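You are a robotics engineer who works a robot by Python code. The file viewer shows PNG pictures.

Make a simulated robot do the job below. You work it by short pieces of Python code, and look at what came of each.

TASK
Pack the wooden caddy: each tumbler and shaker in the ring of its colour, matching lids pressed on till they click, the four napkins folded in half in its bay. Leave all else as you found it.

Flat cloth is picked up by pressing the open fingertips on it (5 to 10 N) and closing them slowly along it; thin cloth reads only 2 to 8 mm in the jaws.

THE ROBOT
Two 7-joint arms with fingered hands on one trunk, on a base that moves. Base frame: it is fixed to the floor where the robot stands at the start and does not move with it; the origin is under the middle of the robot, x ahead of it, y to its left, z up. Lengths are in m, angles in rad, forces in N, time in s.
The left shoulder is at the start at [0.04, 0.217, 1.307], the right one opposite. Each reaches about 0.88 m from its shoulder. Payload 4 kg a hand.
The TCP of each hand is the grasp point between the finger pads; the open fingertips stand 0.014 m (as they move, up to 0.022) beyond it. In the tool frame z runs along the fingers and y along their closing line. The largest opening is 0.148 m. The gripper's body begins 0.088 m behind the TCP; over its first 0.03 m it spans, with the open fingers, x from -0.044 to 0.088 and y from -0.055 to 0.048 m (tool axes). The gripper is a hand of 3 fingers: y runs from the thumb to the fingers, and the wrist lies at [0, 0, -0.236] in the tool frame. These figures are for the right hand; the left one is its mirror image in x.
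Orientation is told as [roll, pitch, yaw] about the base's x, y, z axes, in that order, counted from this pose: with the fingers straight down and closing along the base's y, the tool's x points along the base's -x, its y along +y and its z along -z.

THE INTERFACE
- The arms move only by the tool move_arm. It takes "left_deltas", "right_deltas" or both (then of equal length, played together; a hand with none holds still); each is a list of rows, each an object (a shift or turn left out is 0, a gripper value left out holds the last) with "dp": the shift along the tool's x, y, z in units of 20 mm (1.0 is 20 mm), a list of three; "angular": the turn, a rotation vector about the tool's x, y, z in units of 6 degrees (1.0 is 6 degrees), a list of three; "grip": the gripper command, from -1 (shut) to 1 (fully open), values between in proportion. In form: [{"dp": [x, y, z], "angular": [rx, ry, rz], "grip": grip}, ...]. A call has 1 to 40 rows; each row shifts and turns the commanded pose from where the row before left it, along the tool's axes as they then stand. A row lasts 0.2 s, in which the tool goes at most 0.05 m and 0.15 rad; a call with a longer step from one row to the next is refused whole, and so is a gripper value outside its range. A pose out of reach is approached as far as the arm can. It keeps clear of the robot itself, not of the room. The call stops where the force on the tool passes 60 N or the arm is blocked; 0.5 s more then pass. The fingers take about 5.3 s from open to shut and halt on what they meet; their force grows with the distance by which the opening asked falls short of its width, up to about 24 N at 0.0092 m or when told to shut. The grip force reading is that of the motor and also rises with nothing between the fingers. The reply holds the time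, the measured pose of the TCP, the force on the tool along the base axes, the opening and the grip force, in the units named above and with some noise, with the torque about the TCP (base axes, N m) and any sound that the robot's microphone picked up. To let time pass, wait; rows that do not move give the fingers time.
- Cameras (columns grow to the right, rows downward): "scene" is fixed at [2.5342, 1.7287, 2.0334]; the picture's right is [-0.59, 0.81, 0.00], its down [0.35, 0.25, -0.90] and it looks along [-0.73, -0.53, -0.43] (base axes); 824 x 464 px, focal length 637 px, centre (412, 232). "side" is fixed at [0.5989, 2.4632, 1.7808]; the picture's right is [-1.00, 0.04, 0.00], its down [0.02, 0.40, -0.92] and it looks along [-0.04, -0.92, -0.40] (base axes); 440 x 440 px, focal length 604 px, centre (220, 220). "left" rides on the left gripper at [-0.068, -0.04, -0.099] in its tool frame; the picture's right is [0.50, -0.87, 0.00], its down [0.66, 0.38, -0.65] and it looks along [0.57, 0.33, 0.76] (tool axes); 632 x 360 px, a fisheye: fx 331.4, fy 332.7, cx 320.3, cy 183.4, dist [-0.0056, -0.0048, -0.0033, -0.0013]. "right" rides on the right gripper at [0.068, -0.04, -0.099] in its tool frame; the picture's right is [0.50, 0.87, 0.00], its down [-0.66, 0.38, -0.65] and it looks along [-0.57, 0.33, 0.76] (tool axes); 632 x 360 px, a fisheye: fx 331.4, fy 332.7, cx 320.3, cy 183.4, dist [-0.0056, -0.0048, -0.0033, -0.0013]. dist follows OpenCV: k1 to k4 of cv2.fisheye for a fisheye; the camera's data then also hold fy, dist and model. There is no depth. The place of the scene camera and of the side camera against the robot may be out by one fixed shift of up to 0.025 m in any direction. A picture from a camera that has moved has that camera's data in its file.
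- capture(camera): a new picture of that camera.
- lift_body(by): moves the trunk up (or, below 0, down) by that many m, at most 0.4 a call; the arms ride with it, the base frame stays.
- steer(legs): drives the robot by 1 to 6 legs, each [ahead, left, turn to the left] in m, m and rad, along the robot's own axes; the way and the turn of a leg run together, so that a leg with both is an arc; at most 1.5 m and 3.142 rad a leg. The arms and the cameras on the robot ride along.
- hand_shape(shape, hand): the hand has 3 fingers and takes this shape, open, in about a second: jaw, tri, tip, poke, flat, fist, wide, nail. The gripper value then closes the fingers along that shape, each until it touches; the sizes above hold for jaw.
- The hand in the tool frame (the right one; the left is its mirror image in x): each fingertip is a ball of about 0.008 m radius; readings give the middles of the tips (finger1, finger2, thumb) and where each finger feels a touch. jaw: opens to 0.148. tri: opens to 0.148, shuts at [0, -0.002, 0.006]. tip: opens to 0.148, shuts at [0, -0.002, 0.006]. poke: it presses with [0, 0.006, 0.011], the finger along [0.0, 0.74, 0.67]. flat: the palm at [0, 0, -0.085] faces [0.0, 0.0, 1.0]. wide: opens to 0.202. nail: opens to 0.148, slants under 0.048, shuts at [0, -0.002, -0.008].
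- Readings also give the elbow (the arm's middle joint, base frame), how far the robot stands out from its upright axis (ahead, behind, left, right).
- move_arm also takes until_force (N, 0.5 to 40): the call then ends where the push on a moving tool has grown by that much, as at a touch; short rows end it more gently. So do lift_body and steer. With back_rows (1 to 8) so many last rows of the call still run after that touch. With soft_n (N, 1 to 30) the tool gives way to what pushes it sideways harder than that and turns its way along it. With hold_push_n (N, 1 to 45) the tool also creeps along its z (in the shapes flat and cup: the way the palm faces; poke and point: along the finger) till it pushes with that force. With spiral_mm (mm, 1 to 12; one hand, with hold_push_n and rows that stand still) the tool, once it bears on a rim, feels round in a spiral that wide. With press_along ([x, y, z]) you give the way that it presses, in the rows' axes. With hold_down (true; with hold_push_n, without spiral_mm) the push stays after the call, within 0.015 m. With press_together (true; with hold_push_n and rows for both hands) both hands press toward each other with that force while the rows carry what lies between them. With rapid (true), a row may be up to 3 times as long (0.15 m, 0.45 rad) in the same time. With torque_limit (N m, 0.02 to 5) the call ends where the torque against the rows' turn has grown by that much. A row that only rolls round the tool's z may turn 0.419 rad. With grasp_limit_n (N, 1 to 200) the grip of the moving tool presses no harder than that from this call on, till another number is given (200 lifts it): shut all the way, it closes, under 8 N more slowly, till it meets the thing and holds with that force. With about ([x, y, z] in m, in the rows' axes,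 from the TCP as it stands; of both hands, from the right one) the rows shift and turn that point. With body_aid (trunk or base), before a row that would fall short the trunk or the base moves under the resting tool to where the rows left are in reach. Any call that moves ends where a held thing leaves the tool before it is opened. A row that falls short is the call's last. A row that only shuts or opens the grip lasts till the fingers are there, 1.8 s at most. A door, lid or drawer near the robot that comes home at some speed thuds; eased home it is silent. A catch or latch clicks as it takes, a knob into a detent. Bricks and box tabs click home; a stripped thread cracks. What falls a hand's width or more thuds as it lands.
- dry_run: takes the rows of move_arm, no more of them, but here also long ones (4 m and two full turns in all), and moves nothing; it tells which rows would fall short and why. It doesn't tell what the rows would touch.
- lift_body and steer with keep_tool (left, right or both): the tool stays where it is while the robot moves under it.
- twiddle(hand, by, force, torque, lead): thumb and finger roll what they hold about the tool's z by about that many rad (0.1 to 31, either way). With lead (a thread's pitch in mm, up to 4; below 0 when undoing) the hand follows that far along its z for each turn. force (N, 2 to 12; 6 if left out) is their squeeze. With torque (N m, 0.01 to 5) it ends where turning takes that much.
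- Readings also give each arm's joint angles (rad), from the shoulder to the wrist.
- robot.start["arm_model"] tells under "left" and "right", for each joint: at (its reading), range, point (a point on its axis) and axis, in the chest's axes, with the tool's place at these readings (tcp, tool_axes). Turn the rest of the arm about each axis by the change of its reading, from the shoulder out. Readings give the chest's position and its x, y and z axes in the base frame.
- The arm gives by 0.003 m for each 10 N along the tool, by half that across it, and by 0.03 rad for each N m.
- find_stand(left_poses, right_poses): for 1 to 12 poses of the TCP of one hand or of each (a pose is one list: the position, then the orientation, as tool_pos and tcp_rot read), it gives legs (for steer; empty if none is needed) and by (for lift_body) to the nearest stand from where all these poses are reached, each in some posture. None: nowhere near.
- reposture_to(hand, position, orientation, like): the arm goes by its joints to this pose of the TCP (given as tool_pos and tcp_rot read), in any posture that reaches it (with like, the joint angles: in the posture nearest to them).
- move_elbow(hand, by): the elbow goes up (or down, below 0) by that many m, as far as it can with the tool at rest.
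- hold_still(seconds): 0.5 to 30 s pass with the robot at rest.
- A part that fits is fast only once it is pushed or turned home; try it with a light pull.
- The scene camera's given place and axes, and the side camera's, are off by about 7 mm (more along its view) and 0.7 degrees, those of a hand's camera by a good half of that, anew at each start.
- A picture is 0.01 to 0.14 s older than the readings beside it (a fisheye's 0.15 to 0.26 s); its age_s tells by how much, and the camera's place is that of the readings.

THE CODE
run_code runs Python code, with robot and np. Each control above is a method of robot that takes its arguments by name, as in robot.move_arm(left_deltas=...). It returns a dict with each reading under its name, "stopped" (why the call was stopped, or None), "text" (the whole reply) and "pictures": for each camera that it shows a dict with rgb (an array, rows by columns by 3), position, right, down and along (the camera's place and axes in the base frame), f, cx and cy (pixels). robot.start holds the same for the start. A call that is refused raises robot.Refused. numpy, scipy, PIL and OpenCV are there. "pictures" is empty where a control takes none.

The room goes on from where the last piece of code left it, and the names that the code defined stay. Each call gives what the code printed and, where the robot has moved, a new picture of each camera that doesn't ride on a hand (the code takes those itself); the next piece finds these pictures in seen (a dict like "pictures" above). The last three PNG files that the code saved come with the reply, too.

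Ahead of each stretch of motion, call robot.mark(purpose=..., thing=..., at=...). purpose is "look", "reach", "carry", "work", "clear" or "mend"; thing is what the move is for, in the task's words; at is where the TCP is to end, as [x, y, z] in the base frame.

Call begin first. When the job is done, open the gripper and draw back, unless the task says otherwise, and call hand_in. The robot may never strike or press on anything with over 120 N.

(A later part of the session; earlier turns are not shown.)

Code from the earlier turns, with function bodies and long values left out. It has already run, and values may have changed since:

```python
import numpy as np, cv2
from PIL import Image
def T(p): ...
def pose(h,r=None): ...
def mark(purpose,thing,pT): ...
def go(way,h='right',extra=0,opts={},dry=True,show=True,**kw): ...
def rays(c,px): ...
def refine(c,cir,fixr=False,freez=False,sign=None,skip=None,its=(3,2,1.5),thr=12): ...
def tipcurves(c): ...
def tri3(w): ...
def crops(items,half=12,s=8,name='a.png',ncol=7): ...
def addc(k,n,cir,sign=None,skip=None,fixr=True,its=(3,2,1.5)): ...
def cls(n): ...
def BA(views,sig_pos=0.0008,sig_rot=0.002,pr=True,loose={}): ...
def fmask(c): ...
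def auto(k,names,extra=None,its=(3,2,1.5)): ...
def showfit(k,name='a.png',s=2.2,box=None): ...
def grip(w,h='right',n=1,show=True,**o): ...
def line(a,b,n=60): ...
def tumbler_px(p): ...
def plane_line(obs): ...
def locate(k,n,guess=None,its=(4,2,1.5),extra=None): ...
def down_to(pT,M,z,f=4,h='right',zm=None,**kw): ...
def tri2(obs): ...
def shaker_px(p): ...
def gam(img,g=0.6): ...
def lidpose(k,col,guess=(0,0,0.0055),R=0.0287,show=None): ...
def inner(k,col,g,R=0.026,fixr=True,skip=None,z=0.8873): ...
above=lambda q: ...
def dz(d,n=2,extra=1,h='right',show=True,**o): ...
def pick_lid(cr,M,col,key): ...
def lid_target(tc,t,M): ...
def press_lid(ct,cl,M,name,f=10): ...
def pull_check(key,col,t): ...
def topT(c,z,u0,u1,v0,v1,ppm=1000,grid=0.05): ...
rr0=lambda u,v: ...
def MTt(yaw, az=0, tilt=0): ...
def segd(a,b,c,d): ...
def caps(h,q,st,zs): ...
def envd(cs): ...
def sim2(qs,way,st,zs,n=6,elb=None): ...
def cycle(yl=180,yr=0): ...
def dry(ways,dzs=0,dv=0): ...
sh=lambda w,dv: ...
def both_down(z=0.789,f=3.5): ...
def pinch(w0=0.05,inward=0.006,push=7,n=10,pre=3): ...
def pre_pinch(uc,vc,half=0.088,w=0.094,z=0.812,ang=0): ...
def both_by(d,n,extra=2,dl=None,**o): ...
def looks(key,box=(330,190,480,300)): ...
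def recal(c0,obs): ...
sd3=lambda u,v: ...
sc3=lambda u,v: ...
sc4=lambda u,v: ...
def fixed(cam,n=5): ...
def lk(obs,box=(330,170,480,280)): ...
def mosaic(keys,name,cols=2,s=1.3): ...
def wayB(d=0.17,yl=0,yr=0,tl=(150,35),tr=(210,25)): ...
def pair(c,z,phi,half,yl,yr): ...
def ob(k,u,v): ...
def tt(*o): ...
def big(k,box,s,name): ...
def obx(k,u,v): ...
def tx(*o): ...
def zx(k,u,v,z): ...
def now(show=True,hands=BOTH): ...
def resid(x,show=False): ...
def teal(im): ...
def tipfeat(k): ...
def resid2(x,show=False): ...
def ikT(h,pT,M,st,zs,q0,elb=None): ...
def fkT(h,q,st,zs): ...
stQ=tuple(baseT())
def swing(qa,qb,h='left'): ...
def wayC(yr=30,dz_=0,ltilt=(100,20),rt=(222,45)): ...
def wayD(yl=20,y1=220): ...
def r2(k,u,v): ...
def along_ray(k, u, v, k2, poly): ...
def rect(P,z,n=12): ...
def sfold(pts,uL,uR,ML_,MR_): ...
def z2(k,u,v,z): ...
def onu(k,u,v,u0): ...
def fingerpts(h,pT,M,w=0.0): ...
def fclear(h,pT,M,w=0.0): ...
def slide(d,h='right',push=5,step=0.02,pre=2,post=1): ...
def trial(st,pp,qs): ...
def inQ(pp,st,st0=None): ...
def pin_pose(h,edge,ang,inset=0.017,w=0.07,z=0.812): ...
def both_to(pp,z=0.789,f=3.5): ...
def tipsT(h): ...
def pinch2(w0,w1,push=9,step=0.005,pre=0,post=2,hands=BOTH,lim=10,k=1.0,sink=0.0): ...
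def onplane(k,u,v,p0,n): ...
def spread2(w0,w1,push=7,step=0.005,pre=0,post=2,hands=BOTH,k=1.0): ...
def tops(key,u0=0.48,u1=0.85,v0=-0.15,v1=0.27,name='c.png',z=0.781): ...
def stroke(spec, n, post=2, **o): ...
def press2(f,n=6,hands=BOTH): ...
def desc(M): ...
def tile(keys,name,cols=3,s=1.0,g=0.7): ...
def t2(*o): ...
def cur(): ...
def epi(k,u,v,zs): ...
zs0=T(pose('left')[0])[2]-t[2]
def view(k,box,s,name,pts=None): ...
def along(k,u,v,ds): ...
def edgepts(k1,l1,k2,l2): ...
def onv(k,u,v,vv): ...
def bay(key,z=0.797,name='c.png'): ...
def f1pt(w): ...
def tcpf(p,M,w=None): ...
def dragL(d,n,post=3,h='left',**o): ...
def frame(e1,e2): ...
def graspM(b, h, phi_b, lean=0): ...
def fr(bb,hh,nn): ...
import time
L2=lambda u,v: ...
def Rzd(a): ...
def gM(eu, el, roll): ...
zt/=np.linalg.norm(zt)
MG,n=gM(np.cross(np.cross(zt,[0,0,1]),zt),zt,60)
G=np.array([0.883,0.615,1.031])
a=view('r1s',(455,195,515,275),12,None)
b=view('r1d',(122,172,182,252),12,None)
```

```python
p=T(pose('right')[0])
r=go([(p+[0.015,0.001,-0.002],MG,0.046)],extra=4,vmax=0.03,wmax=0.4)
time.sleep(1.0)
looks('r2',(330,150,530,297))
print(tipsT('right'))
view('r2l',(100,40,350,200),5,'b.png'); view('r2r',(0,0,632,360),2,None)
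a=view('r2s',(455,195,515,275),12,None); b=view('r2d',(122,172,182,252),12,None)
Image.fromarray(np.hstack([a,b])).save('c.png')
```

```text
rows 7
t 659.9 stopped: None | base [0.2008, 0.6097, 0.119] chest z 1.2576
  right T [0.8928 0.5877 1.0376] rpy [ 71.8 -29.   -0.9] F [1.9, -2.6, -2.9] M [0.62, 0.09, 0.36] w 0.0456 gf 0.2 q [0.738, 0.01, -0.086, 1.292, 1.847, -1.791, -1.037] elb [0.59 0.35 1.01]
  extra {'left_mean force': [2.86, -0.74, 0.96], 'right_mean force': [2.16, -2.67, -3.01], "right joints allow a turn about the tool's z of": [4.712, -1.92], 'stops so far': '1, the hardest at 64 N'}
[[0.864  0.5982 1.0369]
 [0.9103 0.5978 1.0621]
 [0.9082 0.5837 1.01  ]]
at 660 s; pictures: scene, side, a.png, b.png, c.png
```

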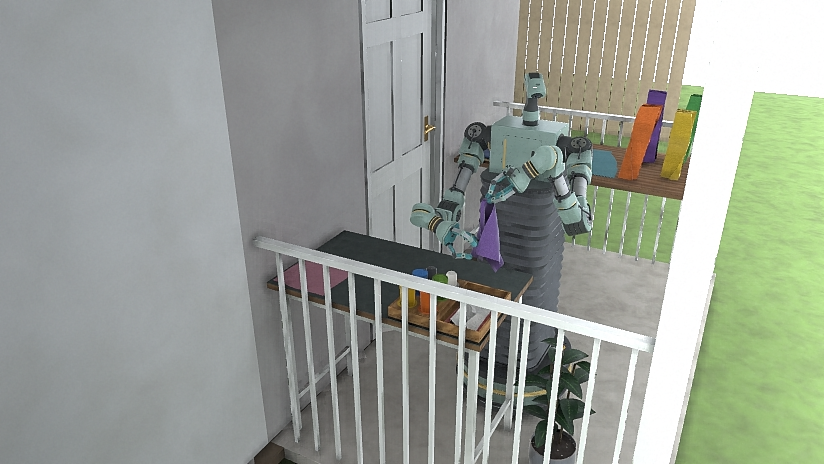

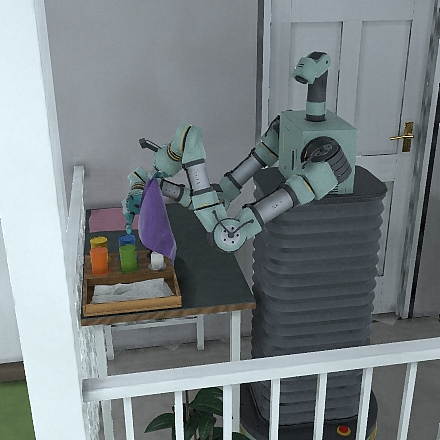

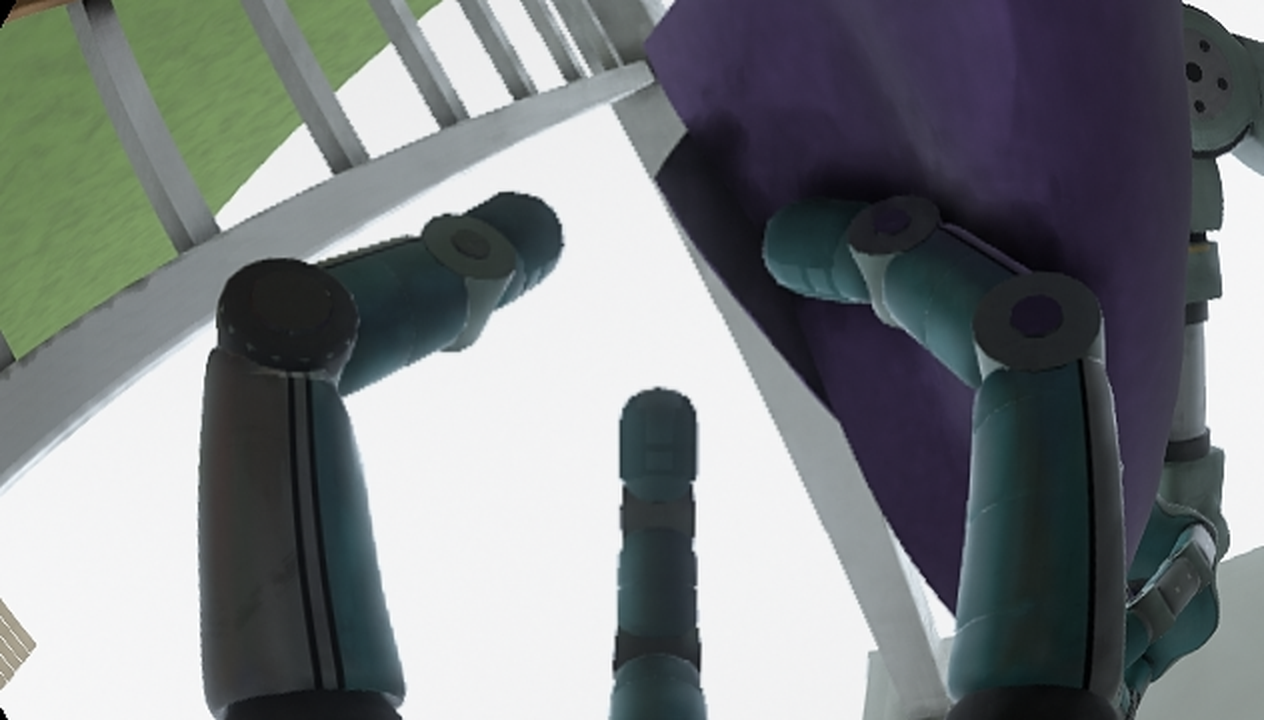

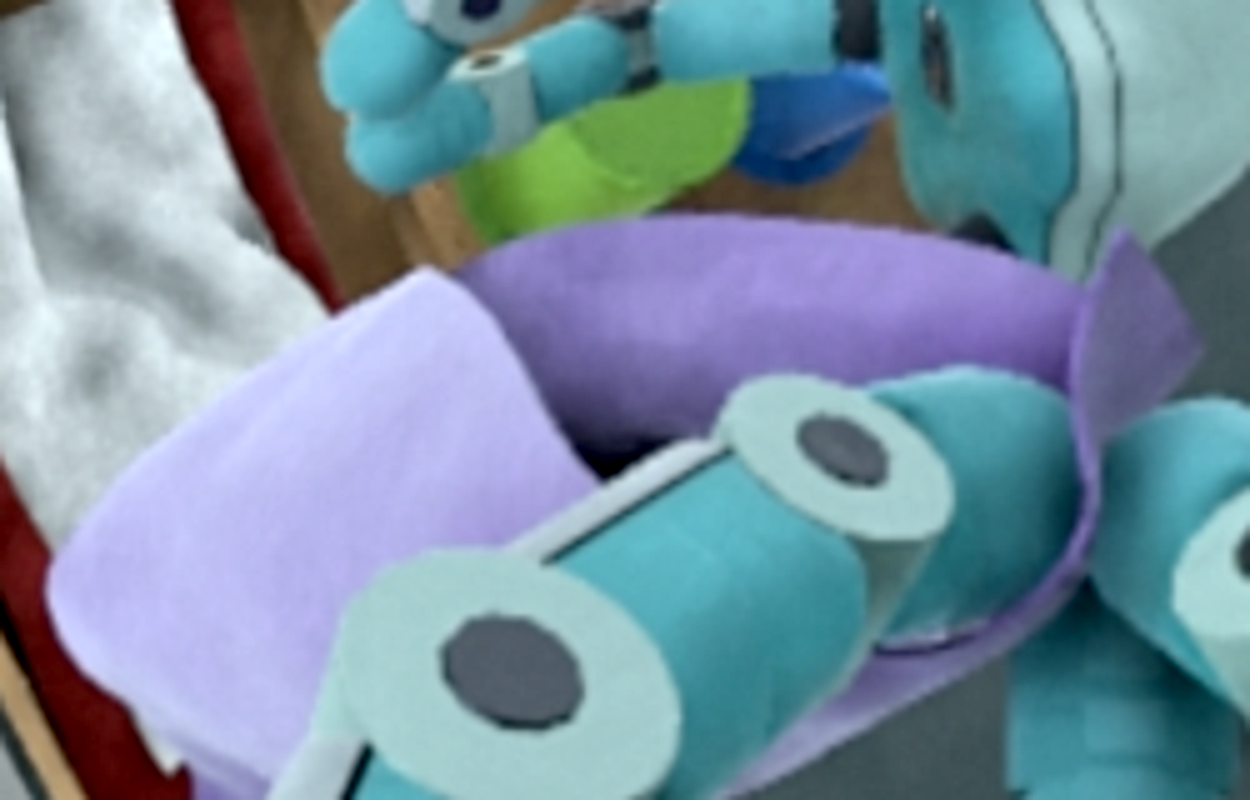

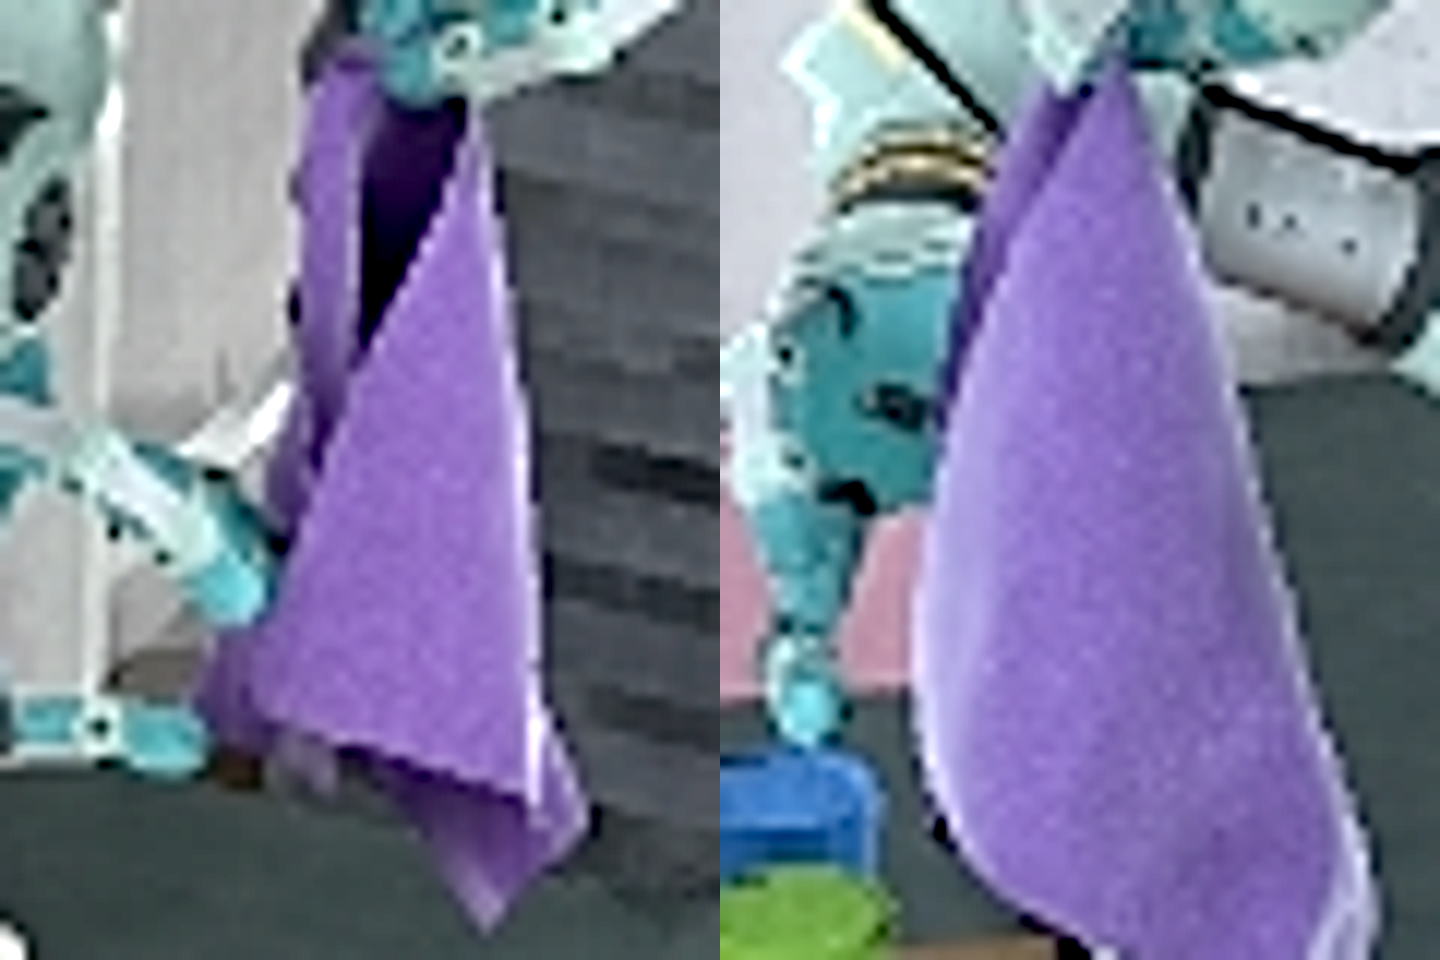

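```python
print('B',tx(('r2r',654,180),('r2l',428,265)),tx(('r2r',654,180),('r2s',250,705)))
print('Bup  r-s',edgepts('r2r',[(690,240),(735,300),(785,360),(835,415)],'r2s',[(250,705),(290,570),(330,450),(370,350),(470,110)]))
p=T(pose('right')[0])
r=go([(p+[0.001,0.017,-0.004],MG,0.046)],extra=4,vmax=0.03,wmax=0.4)
time.sleep(1.0)
def lk(k,lb=(100,40,350,200)):
    looks(k,(330,150,530,297)); print(tipsT('right'))
    view(k+'l',lb,5,'b.png'); view(k+'r',(0,0,632,360),2,None)
    a=view(k+'s',(455,195,515,275),12,None); b=view(k+'d',(122,172,182,252),12,None)
    Image.fromarray(np.hstack([a,b])).save('c.png')
lk('r3')
```

```text
B ([0.882, 0.588, 1.01], 3.7) ([0.884, 0.597, 1.012], 1.5)
Bup  r-s [([0.885, 0.601, 1.025], 1.3), ([0.883, 0.604, 1.041], 1.0), ([0.88, 0.607, 1.06], 0.8), ([0.876, 0.612, 1.08], 1.1)]
rows 8
t 662.0 stopped: None | base [0.2008, 0.6097, 0.119] chest z 1.2576
  right T [0.8942 0.6044 1.0337] rpy [ 71.5 -28.5  -1.2] F [2.4, -2.8, -2.6] M [0.59, 0.11, 0.44] w 0.0456 gf 0.0 q [0.738, -0.017, -0.098, 1.283, 1.801, -1.759, -1.042] elb [0.59 0.36 1.01]
  extra {'left_mean force': [2.87, -0.72, 0.94], 'right_mean force': [2.68, -3.12, -2.63], "right joints allow a turn about the tool's z of": [4.189, -1.92], 'stops so far': '1, the hardest at 64 N'}
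[[0.8654 0.6152 1.0332]
 [0.9119 0.6146 1.058 ]
 [0.9092 0.6002 1.006 ]]
at 672 s; pictures: scene, side, a.png, b.png, c.png
```

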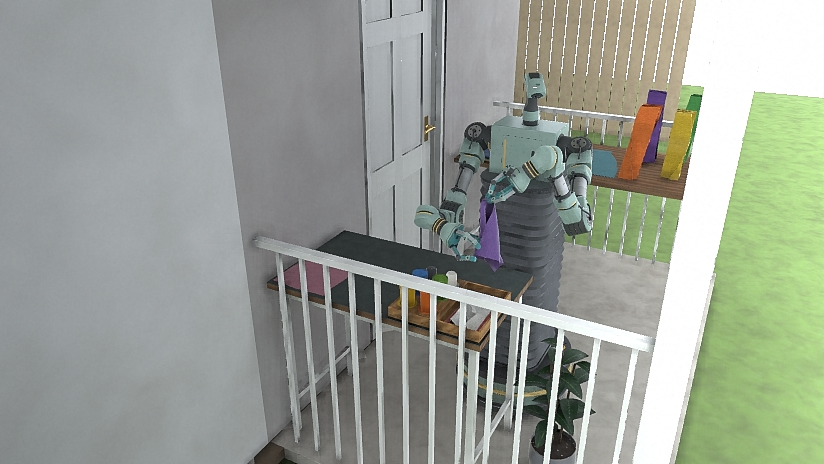

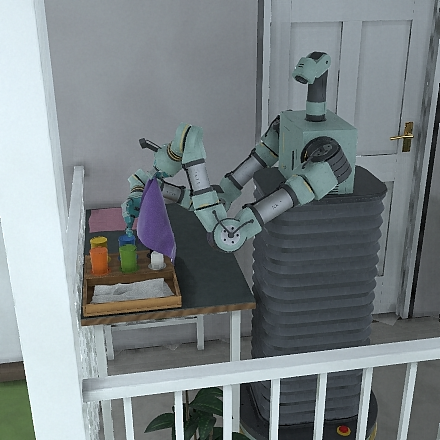

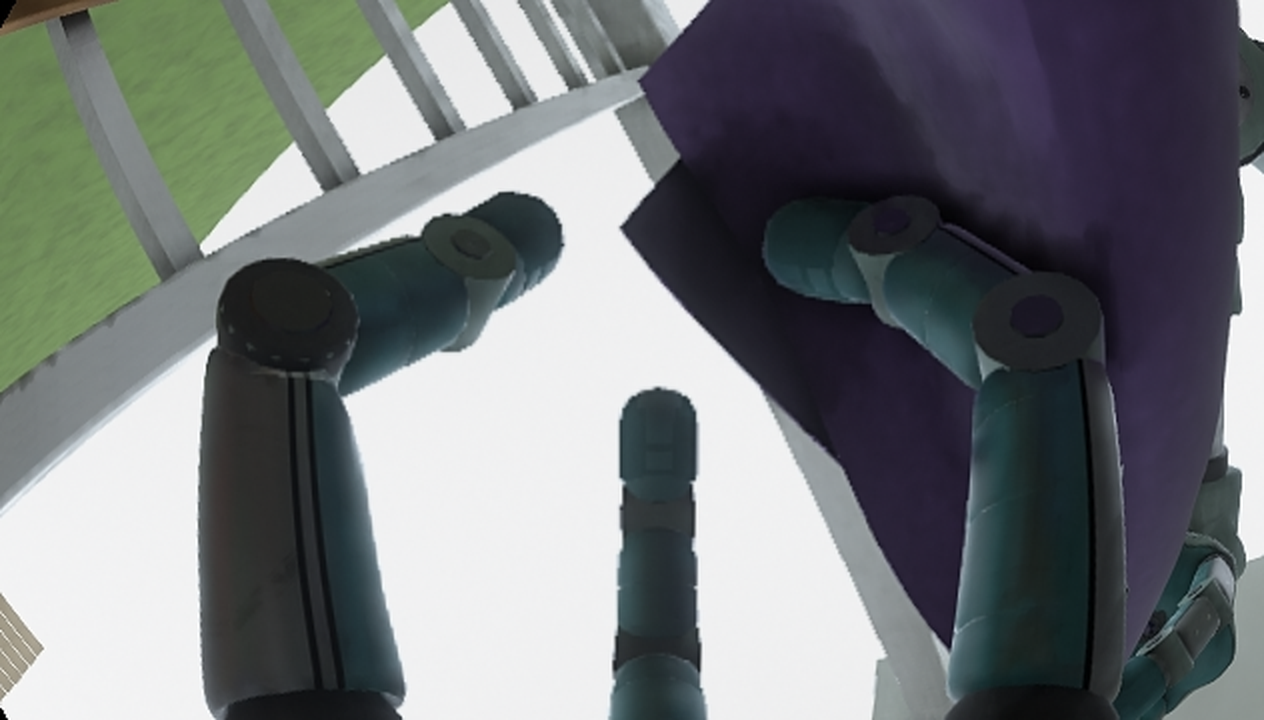

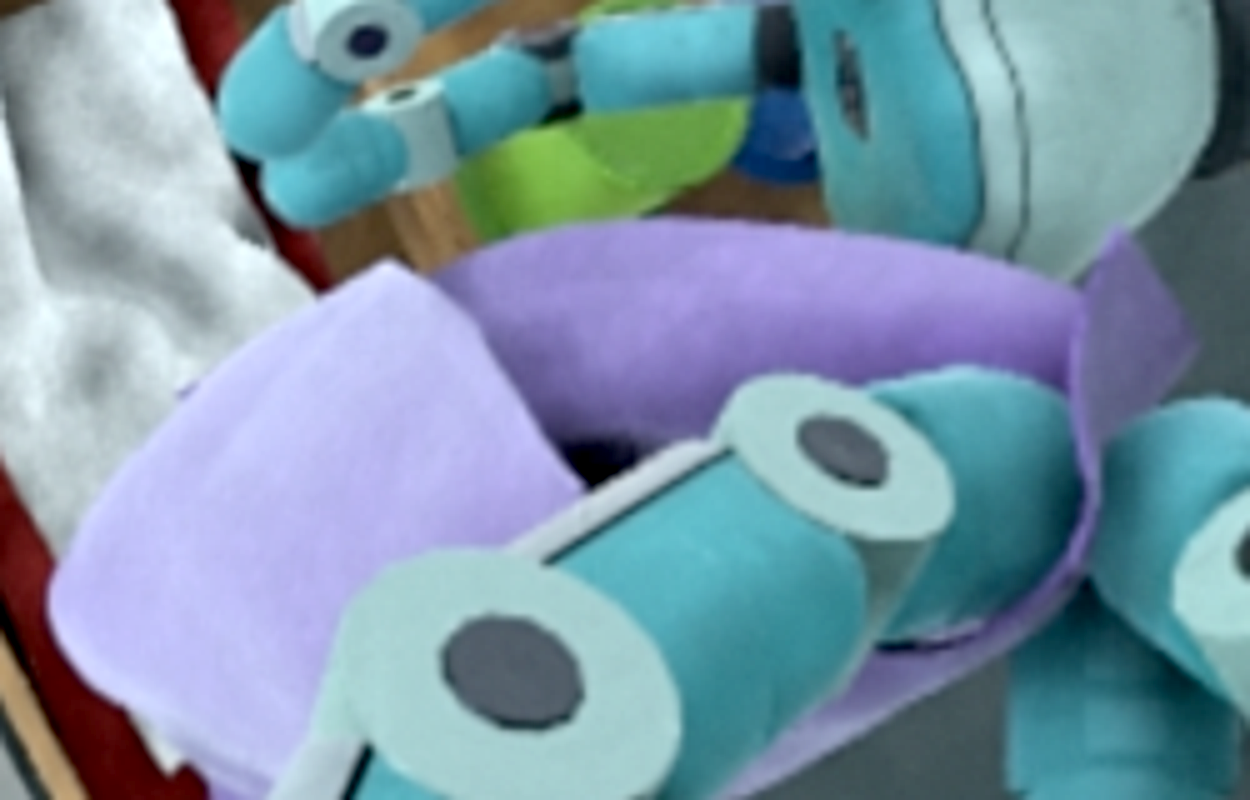

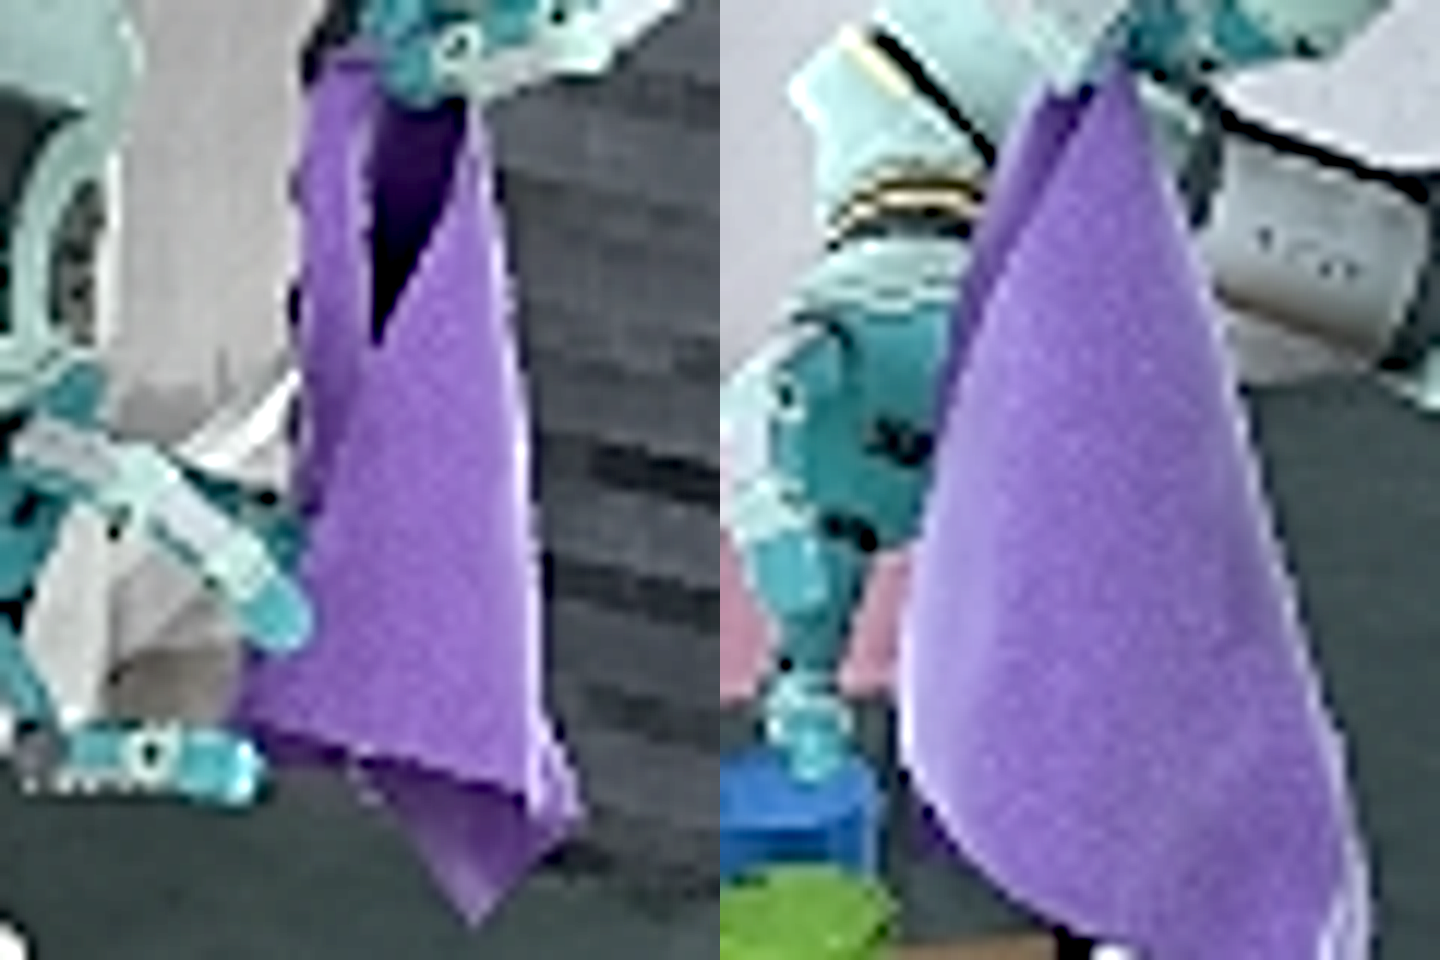

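```python
print('B',tx(('r3r',621,230),('r3l',388,258)),tx(('r3r',621,230),('r3s',252,712)))
print('Bup  r-s',edgepts('r3r',[(660,280),(710,335),(770,395),(838,460)],'r3s',[(252,712),(300,570),(335,460),(378,350),(470,110)]))
print('Blow l-s',edgepts('r3l',[(310,300),(220,365),(140,450),(70,545)],'r3s',[(252,712),(340,740),(430,770),(530,805)]))
print('D',tx(('r3r',639,82),('r3s',370,805)),tx(('r3r',639,82),('r3l',180,393)))
print('Dedge r-l',edgepts('r3r',[(680,158),(725,225),(778,320),(800,385),(830,445)],'r3l',[(180,393),(320,320),(425,272),(520,232),(650,218),(800,225),(950,245),(1085,290)]))
```

```text
B ([0.887, 0.594, 1.01], 1.9) ([0.889, 0.6, 1.012], 2.7)
Bup  r-s [([0.889, 0.603, 1.023], 0.8), ([0.887, 0.606, 1.037], 0.7), ([0.883, 0.61, 1.055], 0.6), ([0.877, 0.614, 1.078], 0.7)]
Blow l-s [([0.887, 0.61, 1.011], 1.2), ([0.884, 0.63, 1.008], 1.5), ([0.878, 0.649, 1.002], 0.6), ([0.869, 0.667, 0.994], 0.8)]
D ([0.886, 0.637, 0.989], 1.6) ([0.885, 0.635, 0.989], 0.7)
Dedge r-l [([0.883, 0.627, 1.007], 0.6), ([0.881, 0.627, 1.023], 1.3), ([0.879, 0.623, 1.046], 0.8), ([0.877, 0.613, 1.057], 0.4), ([0.875, 0.61, 1.07], 1.2)]
at 672 s; pictures: none, as the robot has not moved
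```

```python
p=T(pose('right')[0])
r=go([(p+[0.0,0.019,0.0],MG,0.046)],extra=4,vmax=0.03,wmax=0.4)
time.sleep(1.0)
lk('r4')
```

```text
rows 8
t 676.4 stopped: None | base [0.2008, 0.6097, 0.119] chest z 1.2576
  right T [0.8937 0.6238 1.0338] rpy [ 71.8 -28.8  -0.8] F [3.0, -2.7, -2.4] M [0.55, 0.16, 0.53] w 0.0456 gf 0.0 q [0.742, -0.049, -0.112, 1.267, 1.772, -1.733, -1.063] elb [0.59 0.37 1.01]
  extra {'left_mean force': [2.86, -0.63, 0.95], 'right_mean force': [2.99, -2.73, -2.36], "right joints allow a turn about the tool's z of": [4.189, -1.92], 'stops so far': '1, the hardest at 64 N'}
[[0.8649 0.6343 1.0332]
 [0.9112 0.634  1.0583]
 [0.909  0.6198 1.0062]]
at 678 s; pictures: scene, side, a.png, b.png, c.png
```

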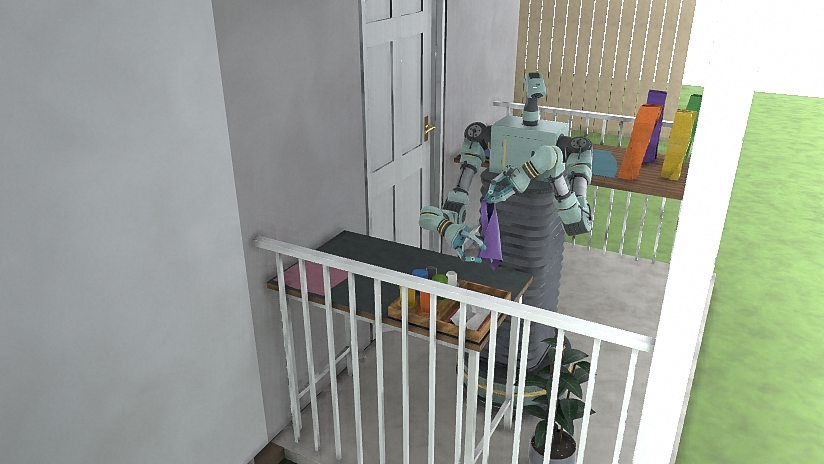

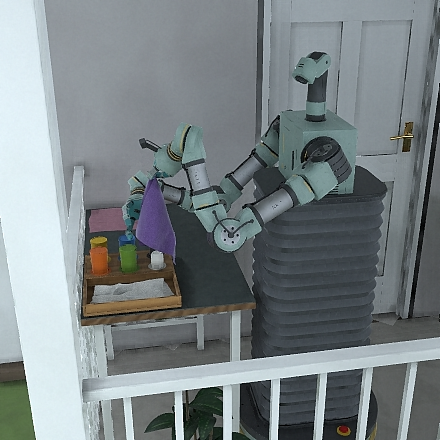

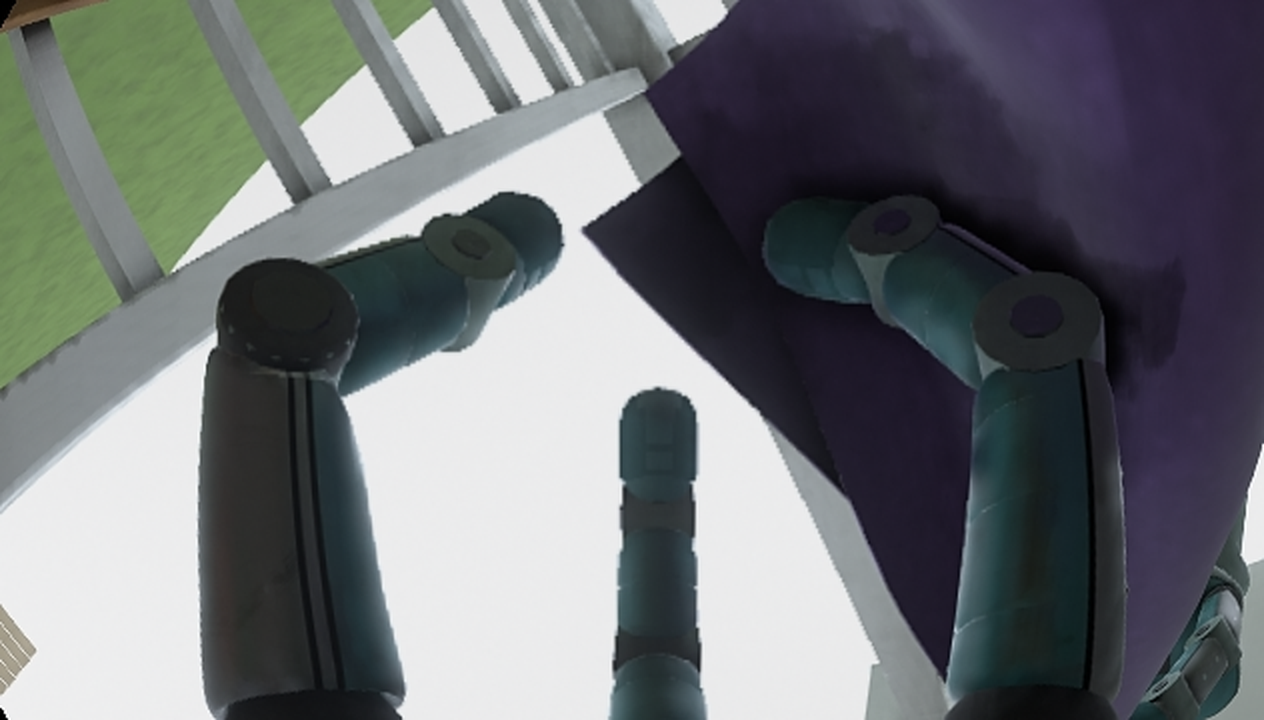

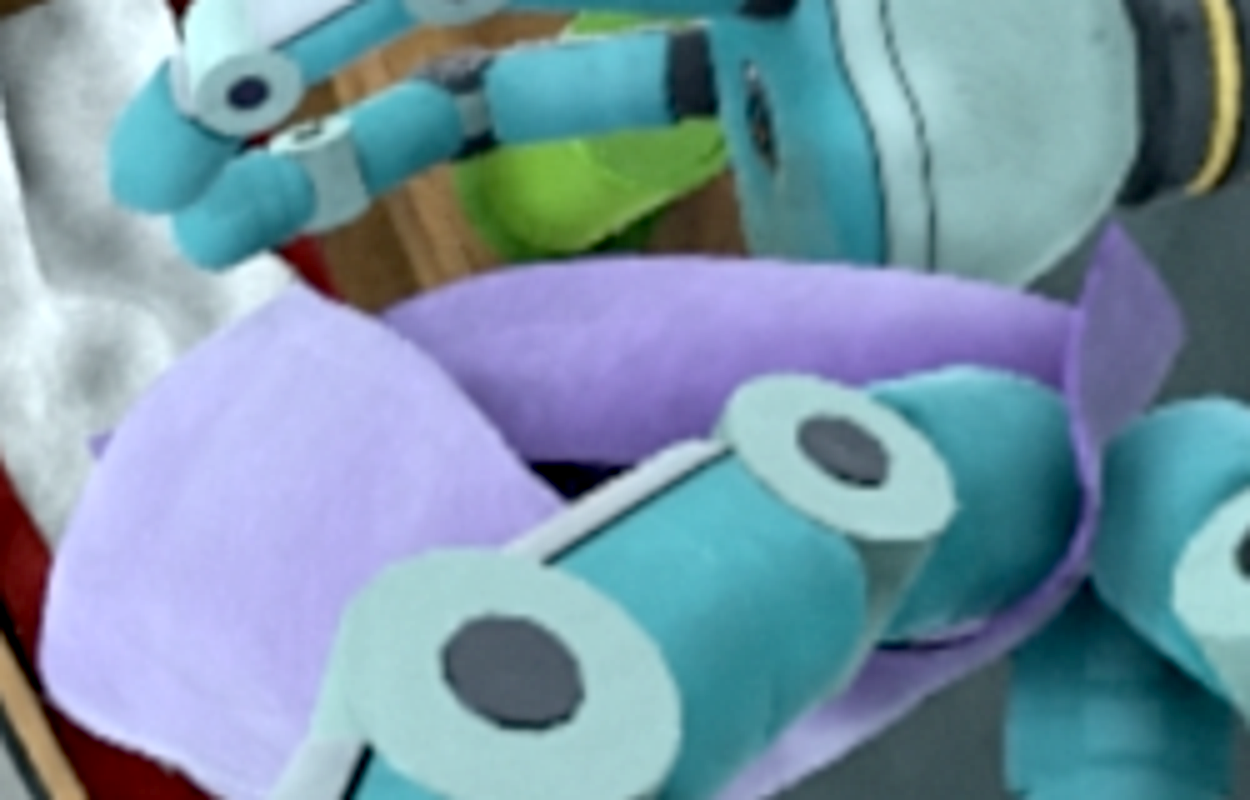

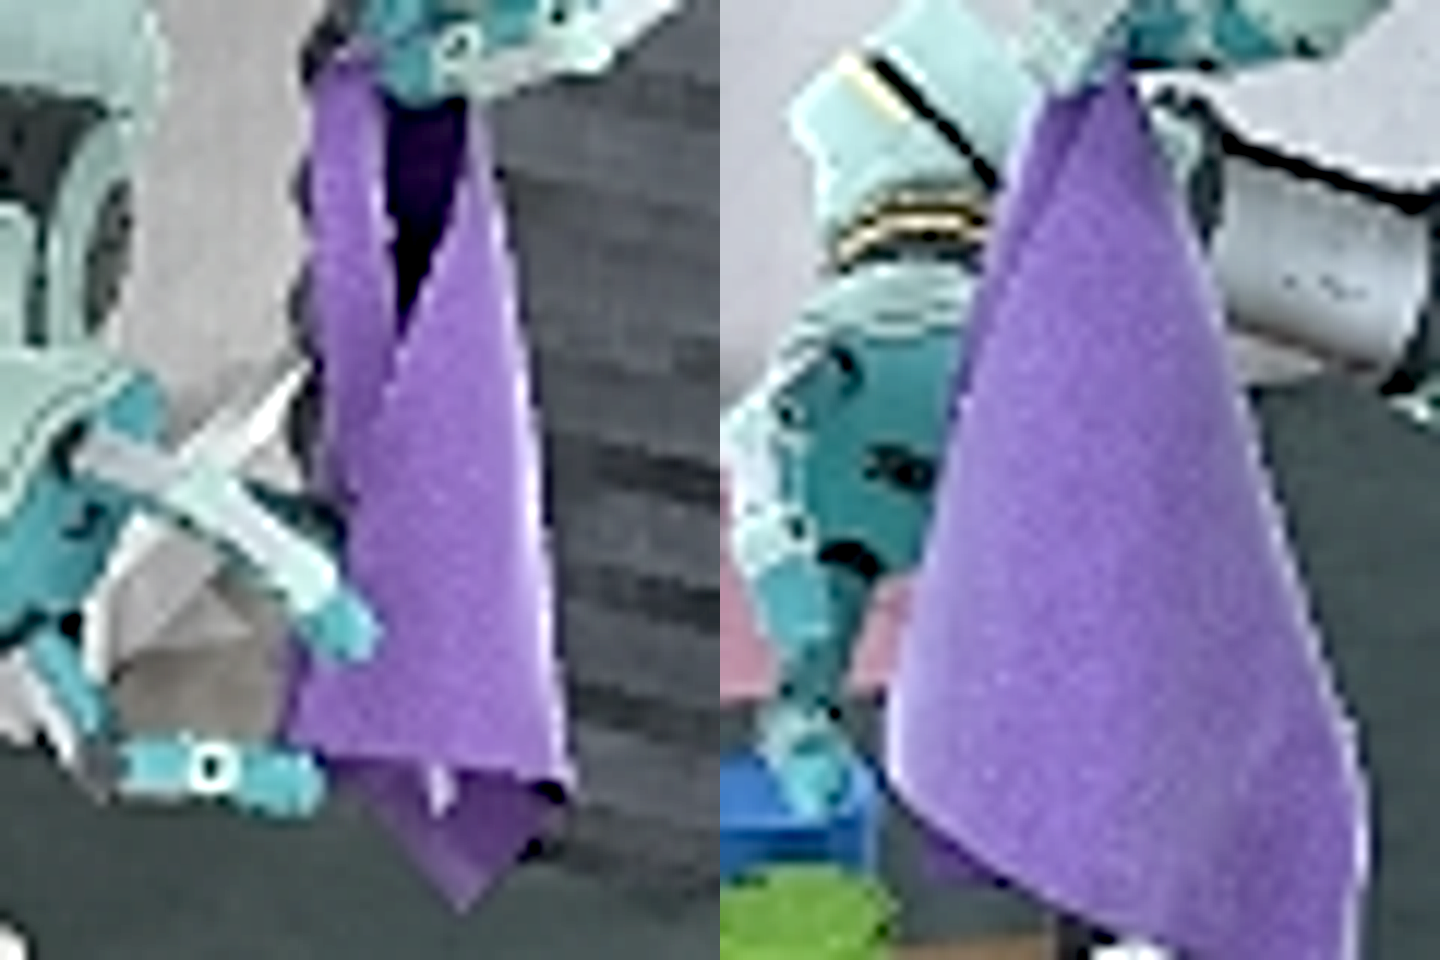

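```python
print('B',tx(('r4r',582,230),('r4l',297,283)),tx(('r4r',582,230),('r4s',292,742)))
print('Bup  r-s',edgepts('r4r',[(630,285),(690,345),(760,410),(845,495)],'r4s',[(292,742),(330,600),(360,480),(400,350),(470,130)]))
print('Blow l-s',edgepts('r4l',[(230,330),(150,400),(95,470),(55,570)],'r4s',[(292,742),(380,755),(480,770),(560,778)]))
print('D',tx(('r4r',646,95),('r4s',440,815)),tx(('r4r',646,95),('r4l',88,440)))
print('Dedge r-l',edgepts('r4r',[(680,155),(725,225),(778,320),(810,400),(845,490)],'r4l',[(88,440),(250,375),(385,315),(500,272),(650,258),(800,260),(950,278),(1075,305)]))
```

```text
B ([0.891, 0.61, 1.007], 0.6) ([0.893, 0.615, 1.008], 1.7)
Bup  r-s [([0.892, 0.617, 1.02], 1.0), ([0.888, 0.619, 1.035], 1.3), ([0.882, 0.621, 1.054], 0.7), ([0.875, 0.624, 1.081], 0.9)]
Blow l-s [([0.889, 0.625, 1.007], 0.2), ([0.884, 0.644, 1.007], 1.4), ([0.878, 0.658, 1.005], 0.8), ([0.866, 0.672, 1.0], 0.2)]
D ([0.887, 0.66, 0.992], 0.7) ([0.885, 0.656, 0.992], 0.7)
Dedge r-l [([0.882, 0.645, 1.006], 0.6), ([0.88, 0.643, 1.023], 1.0), ([0.877, 0.638, 1.044], 1.1), ([0.874, 0.627, 1.058], 1.2), ([0.872, 0.617, 1.074], 0.7)]
at 678 s; pictures: none, as the robot has not moved
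```

```python
p=T(pose('right')[0])
r=go([(p+[0.005,0.0,-0.002],MG,0.036),(p+[0.011,0.0,-0.003],MG,0.027)],extra=5,vmax=0.015,wmax=0.4)
time.sleep(1.0)
lk('r5')
```

```text
rows 9
t 679.9 stopped: None | base [0.2008, 0.6097, 0.119] chest z 1.2576
  right T [0.9053 0.6236 1.031 ] rpy [ 71.7 -28.8  -0.8] F [2.7, -3.1, -2.7] M [0.62, 0.14, 0.51] w 0.0192 gf 0.5 q [0.773, -0.054, -0.101, 1.192, 1.768, -1.723, -1.11] elb [0.6  0.37 1.02]
  extra {'left_mean force': [2.85, -0.61, 0.93], 'right_mean force': [2.65, -2.97, -2.52], "right joints allow a turn about the tool's z of": [4.189, -1.92], 'stops so far': '1, the hardest at 64 N'}
[[0.8902 0.6307 1.0293]
 [0.9141 0.6314 1.0424]
 [0.9135 0.6226 1.0168]]
at 681 s; pictures: scene, side, a.png, b.png, c.png
```

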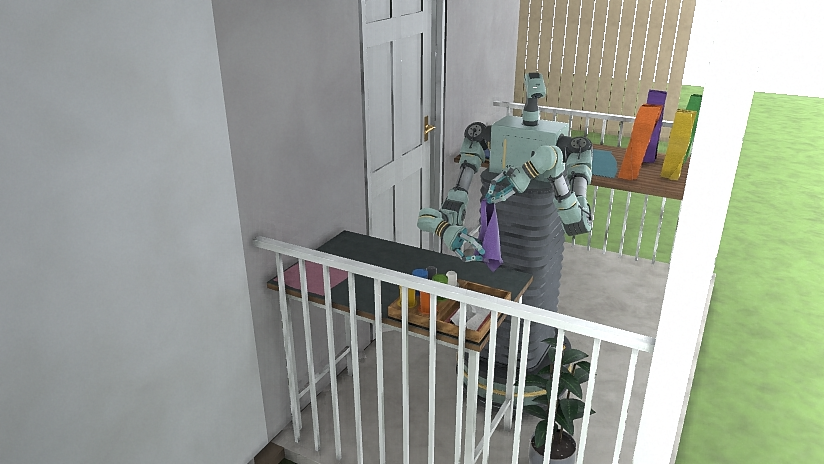

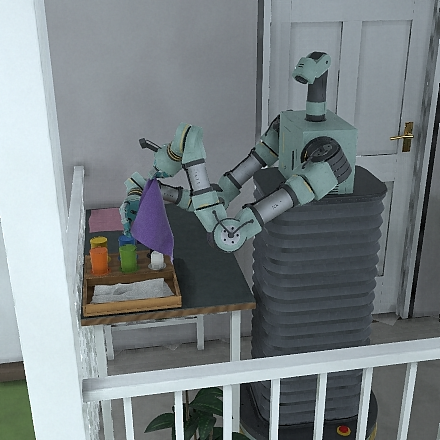

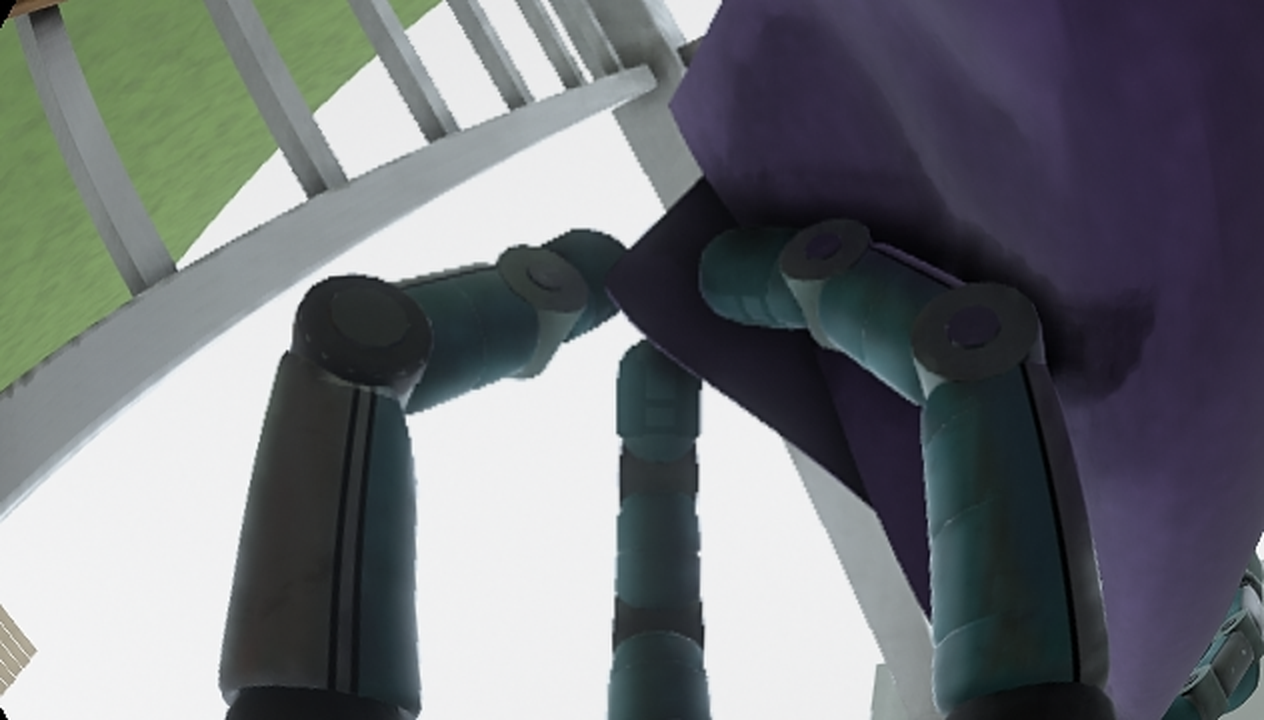

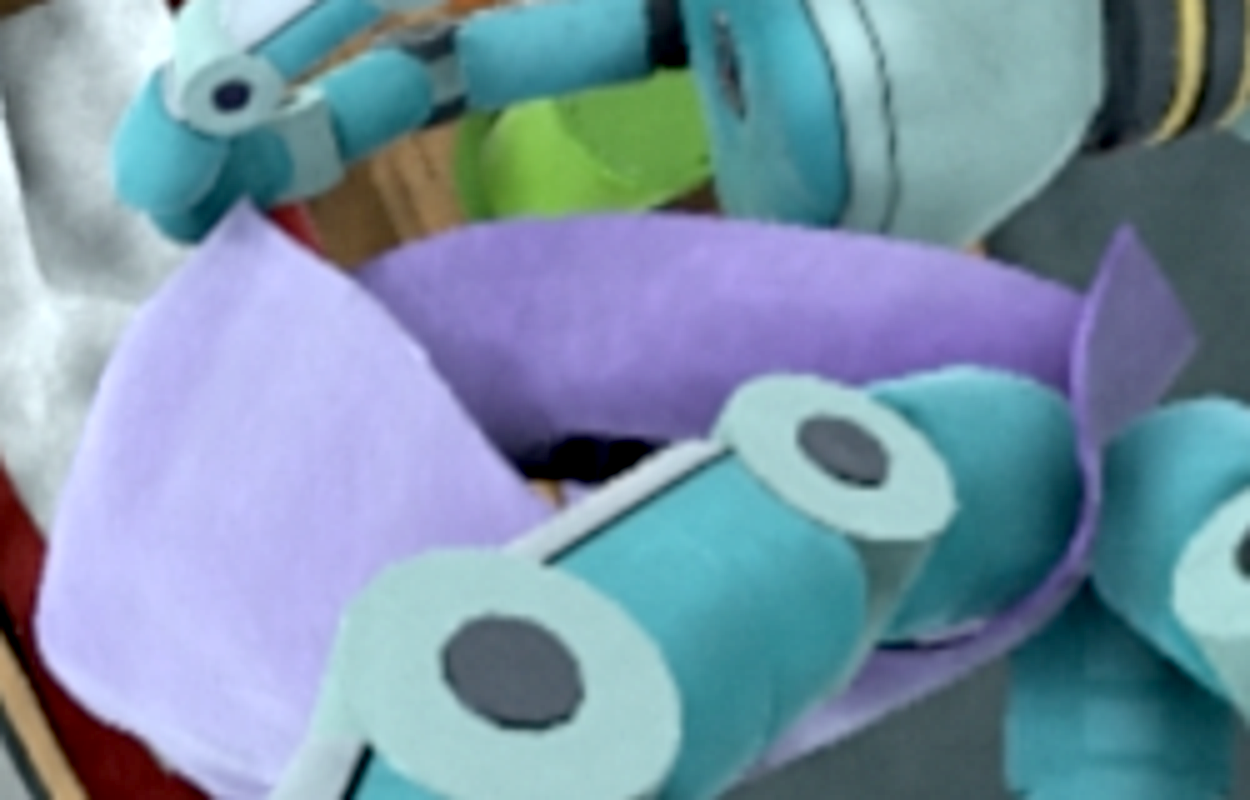

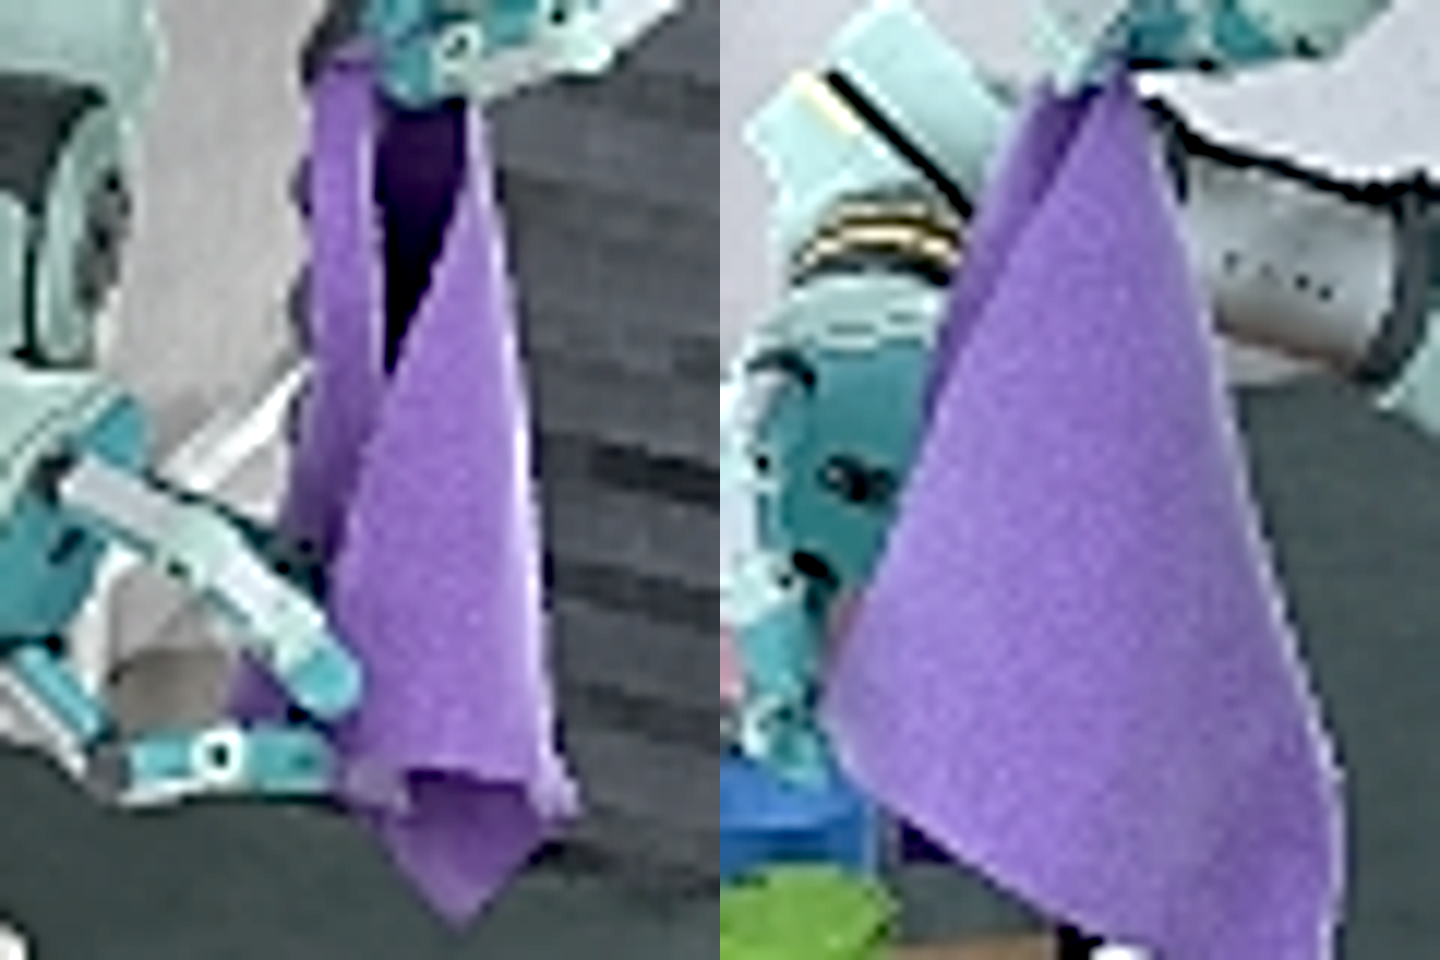

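```python
print('B',tx(('r5r',606,284),('r5l',245,197)))
print('Bup  r-l',edgepts('r5r',[(630,322),(665,352),(705,380),(780,430),(870,505)],'r5l',[(245,197),(300,242),(355,278),(425,350),(480,435),(550,508)]))
print('Bup  r-s',edgepts('r5r',[(705,380),(780,430),(870,505)],'r5s',[(320,660),(335,580),(360,470),(392,375),(470,150)]))
print('Blow r-l',edgepts('r5r',[(625,255),(660,220),(703,178)],'r5l',[(245,197),(195,255),(130,320),(90,420),(50,540)]))
print('D',tx(('r5r',668,103),('r5s',402,815)),tx(('r5r',668,103),('r5d',895-720,860)))
```

```text
B ([0.908, 0.615, 1.016], 2.4)
Bup  r-l [([0.907, 0.617, 1.023], 1.0), ([0.904, 0.617, 1.032], 1.2), ([0.9, 0.618, 1.04], 0.7), ([0.891, 0.62, 1.055], 0.9), ([0.882, 0.623, 1.082], 0.9)]
Bup  r-s [([0.904, 0.627, 1.044], 0.6), ([0.894, 0.626, 1.059], 0.5), ([0.883, 0.627, 1.085], 0.4)]
Blow r-l [([0.904, 0.624, 1.013], 0.3), ([0.9, 0.636, 1.012], 1.0), ([0.892, 0.648, 1.01], 2.2)]
D ([0.892, 0.65, 0.993], 0.3) ([0.892, 0.65, 0.993], 1.1)
at 681 s; pictures: none, as the robot has not moved
```

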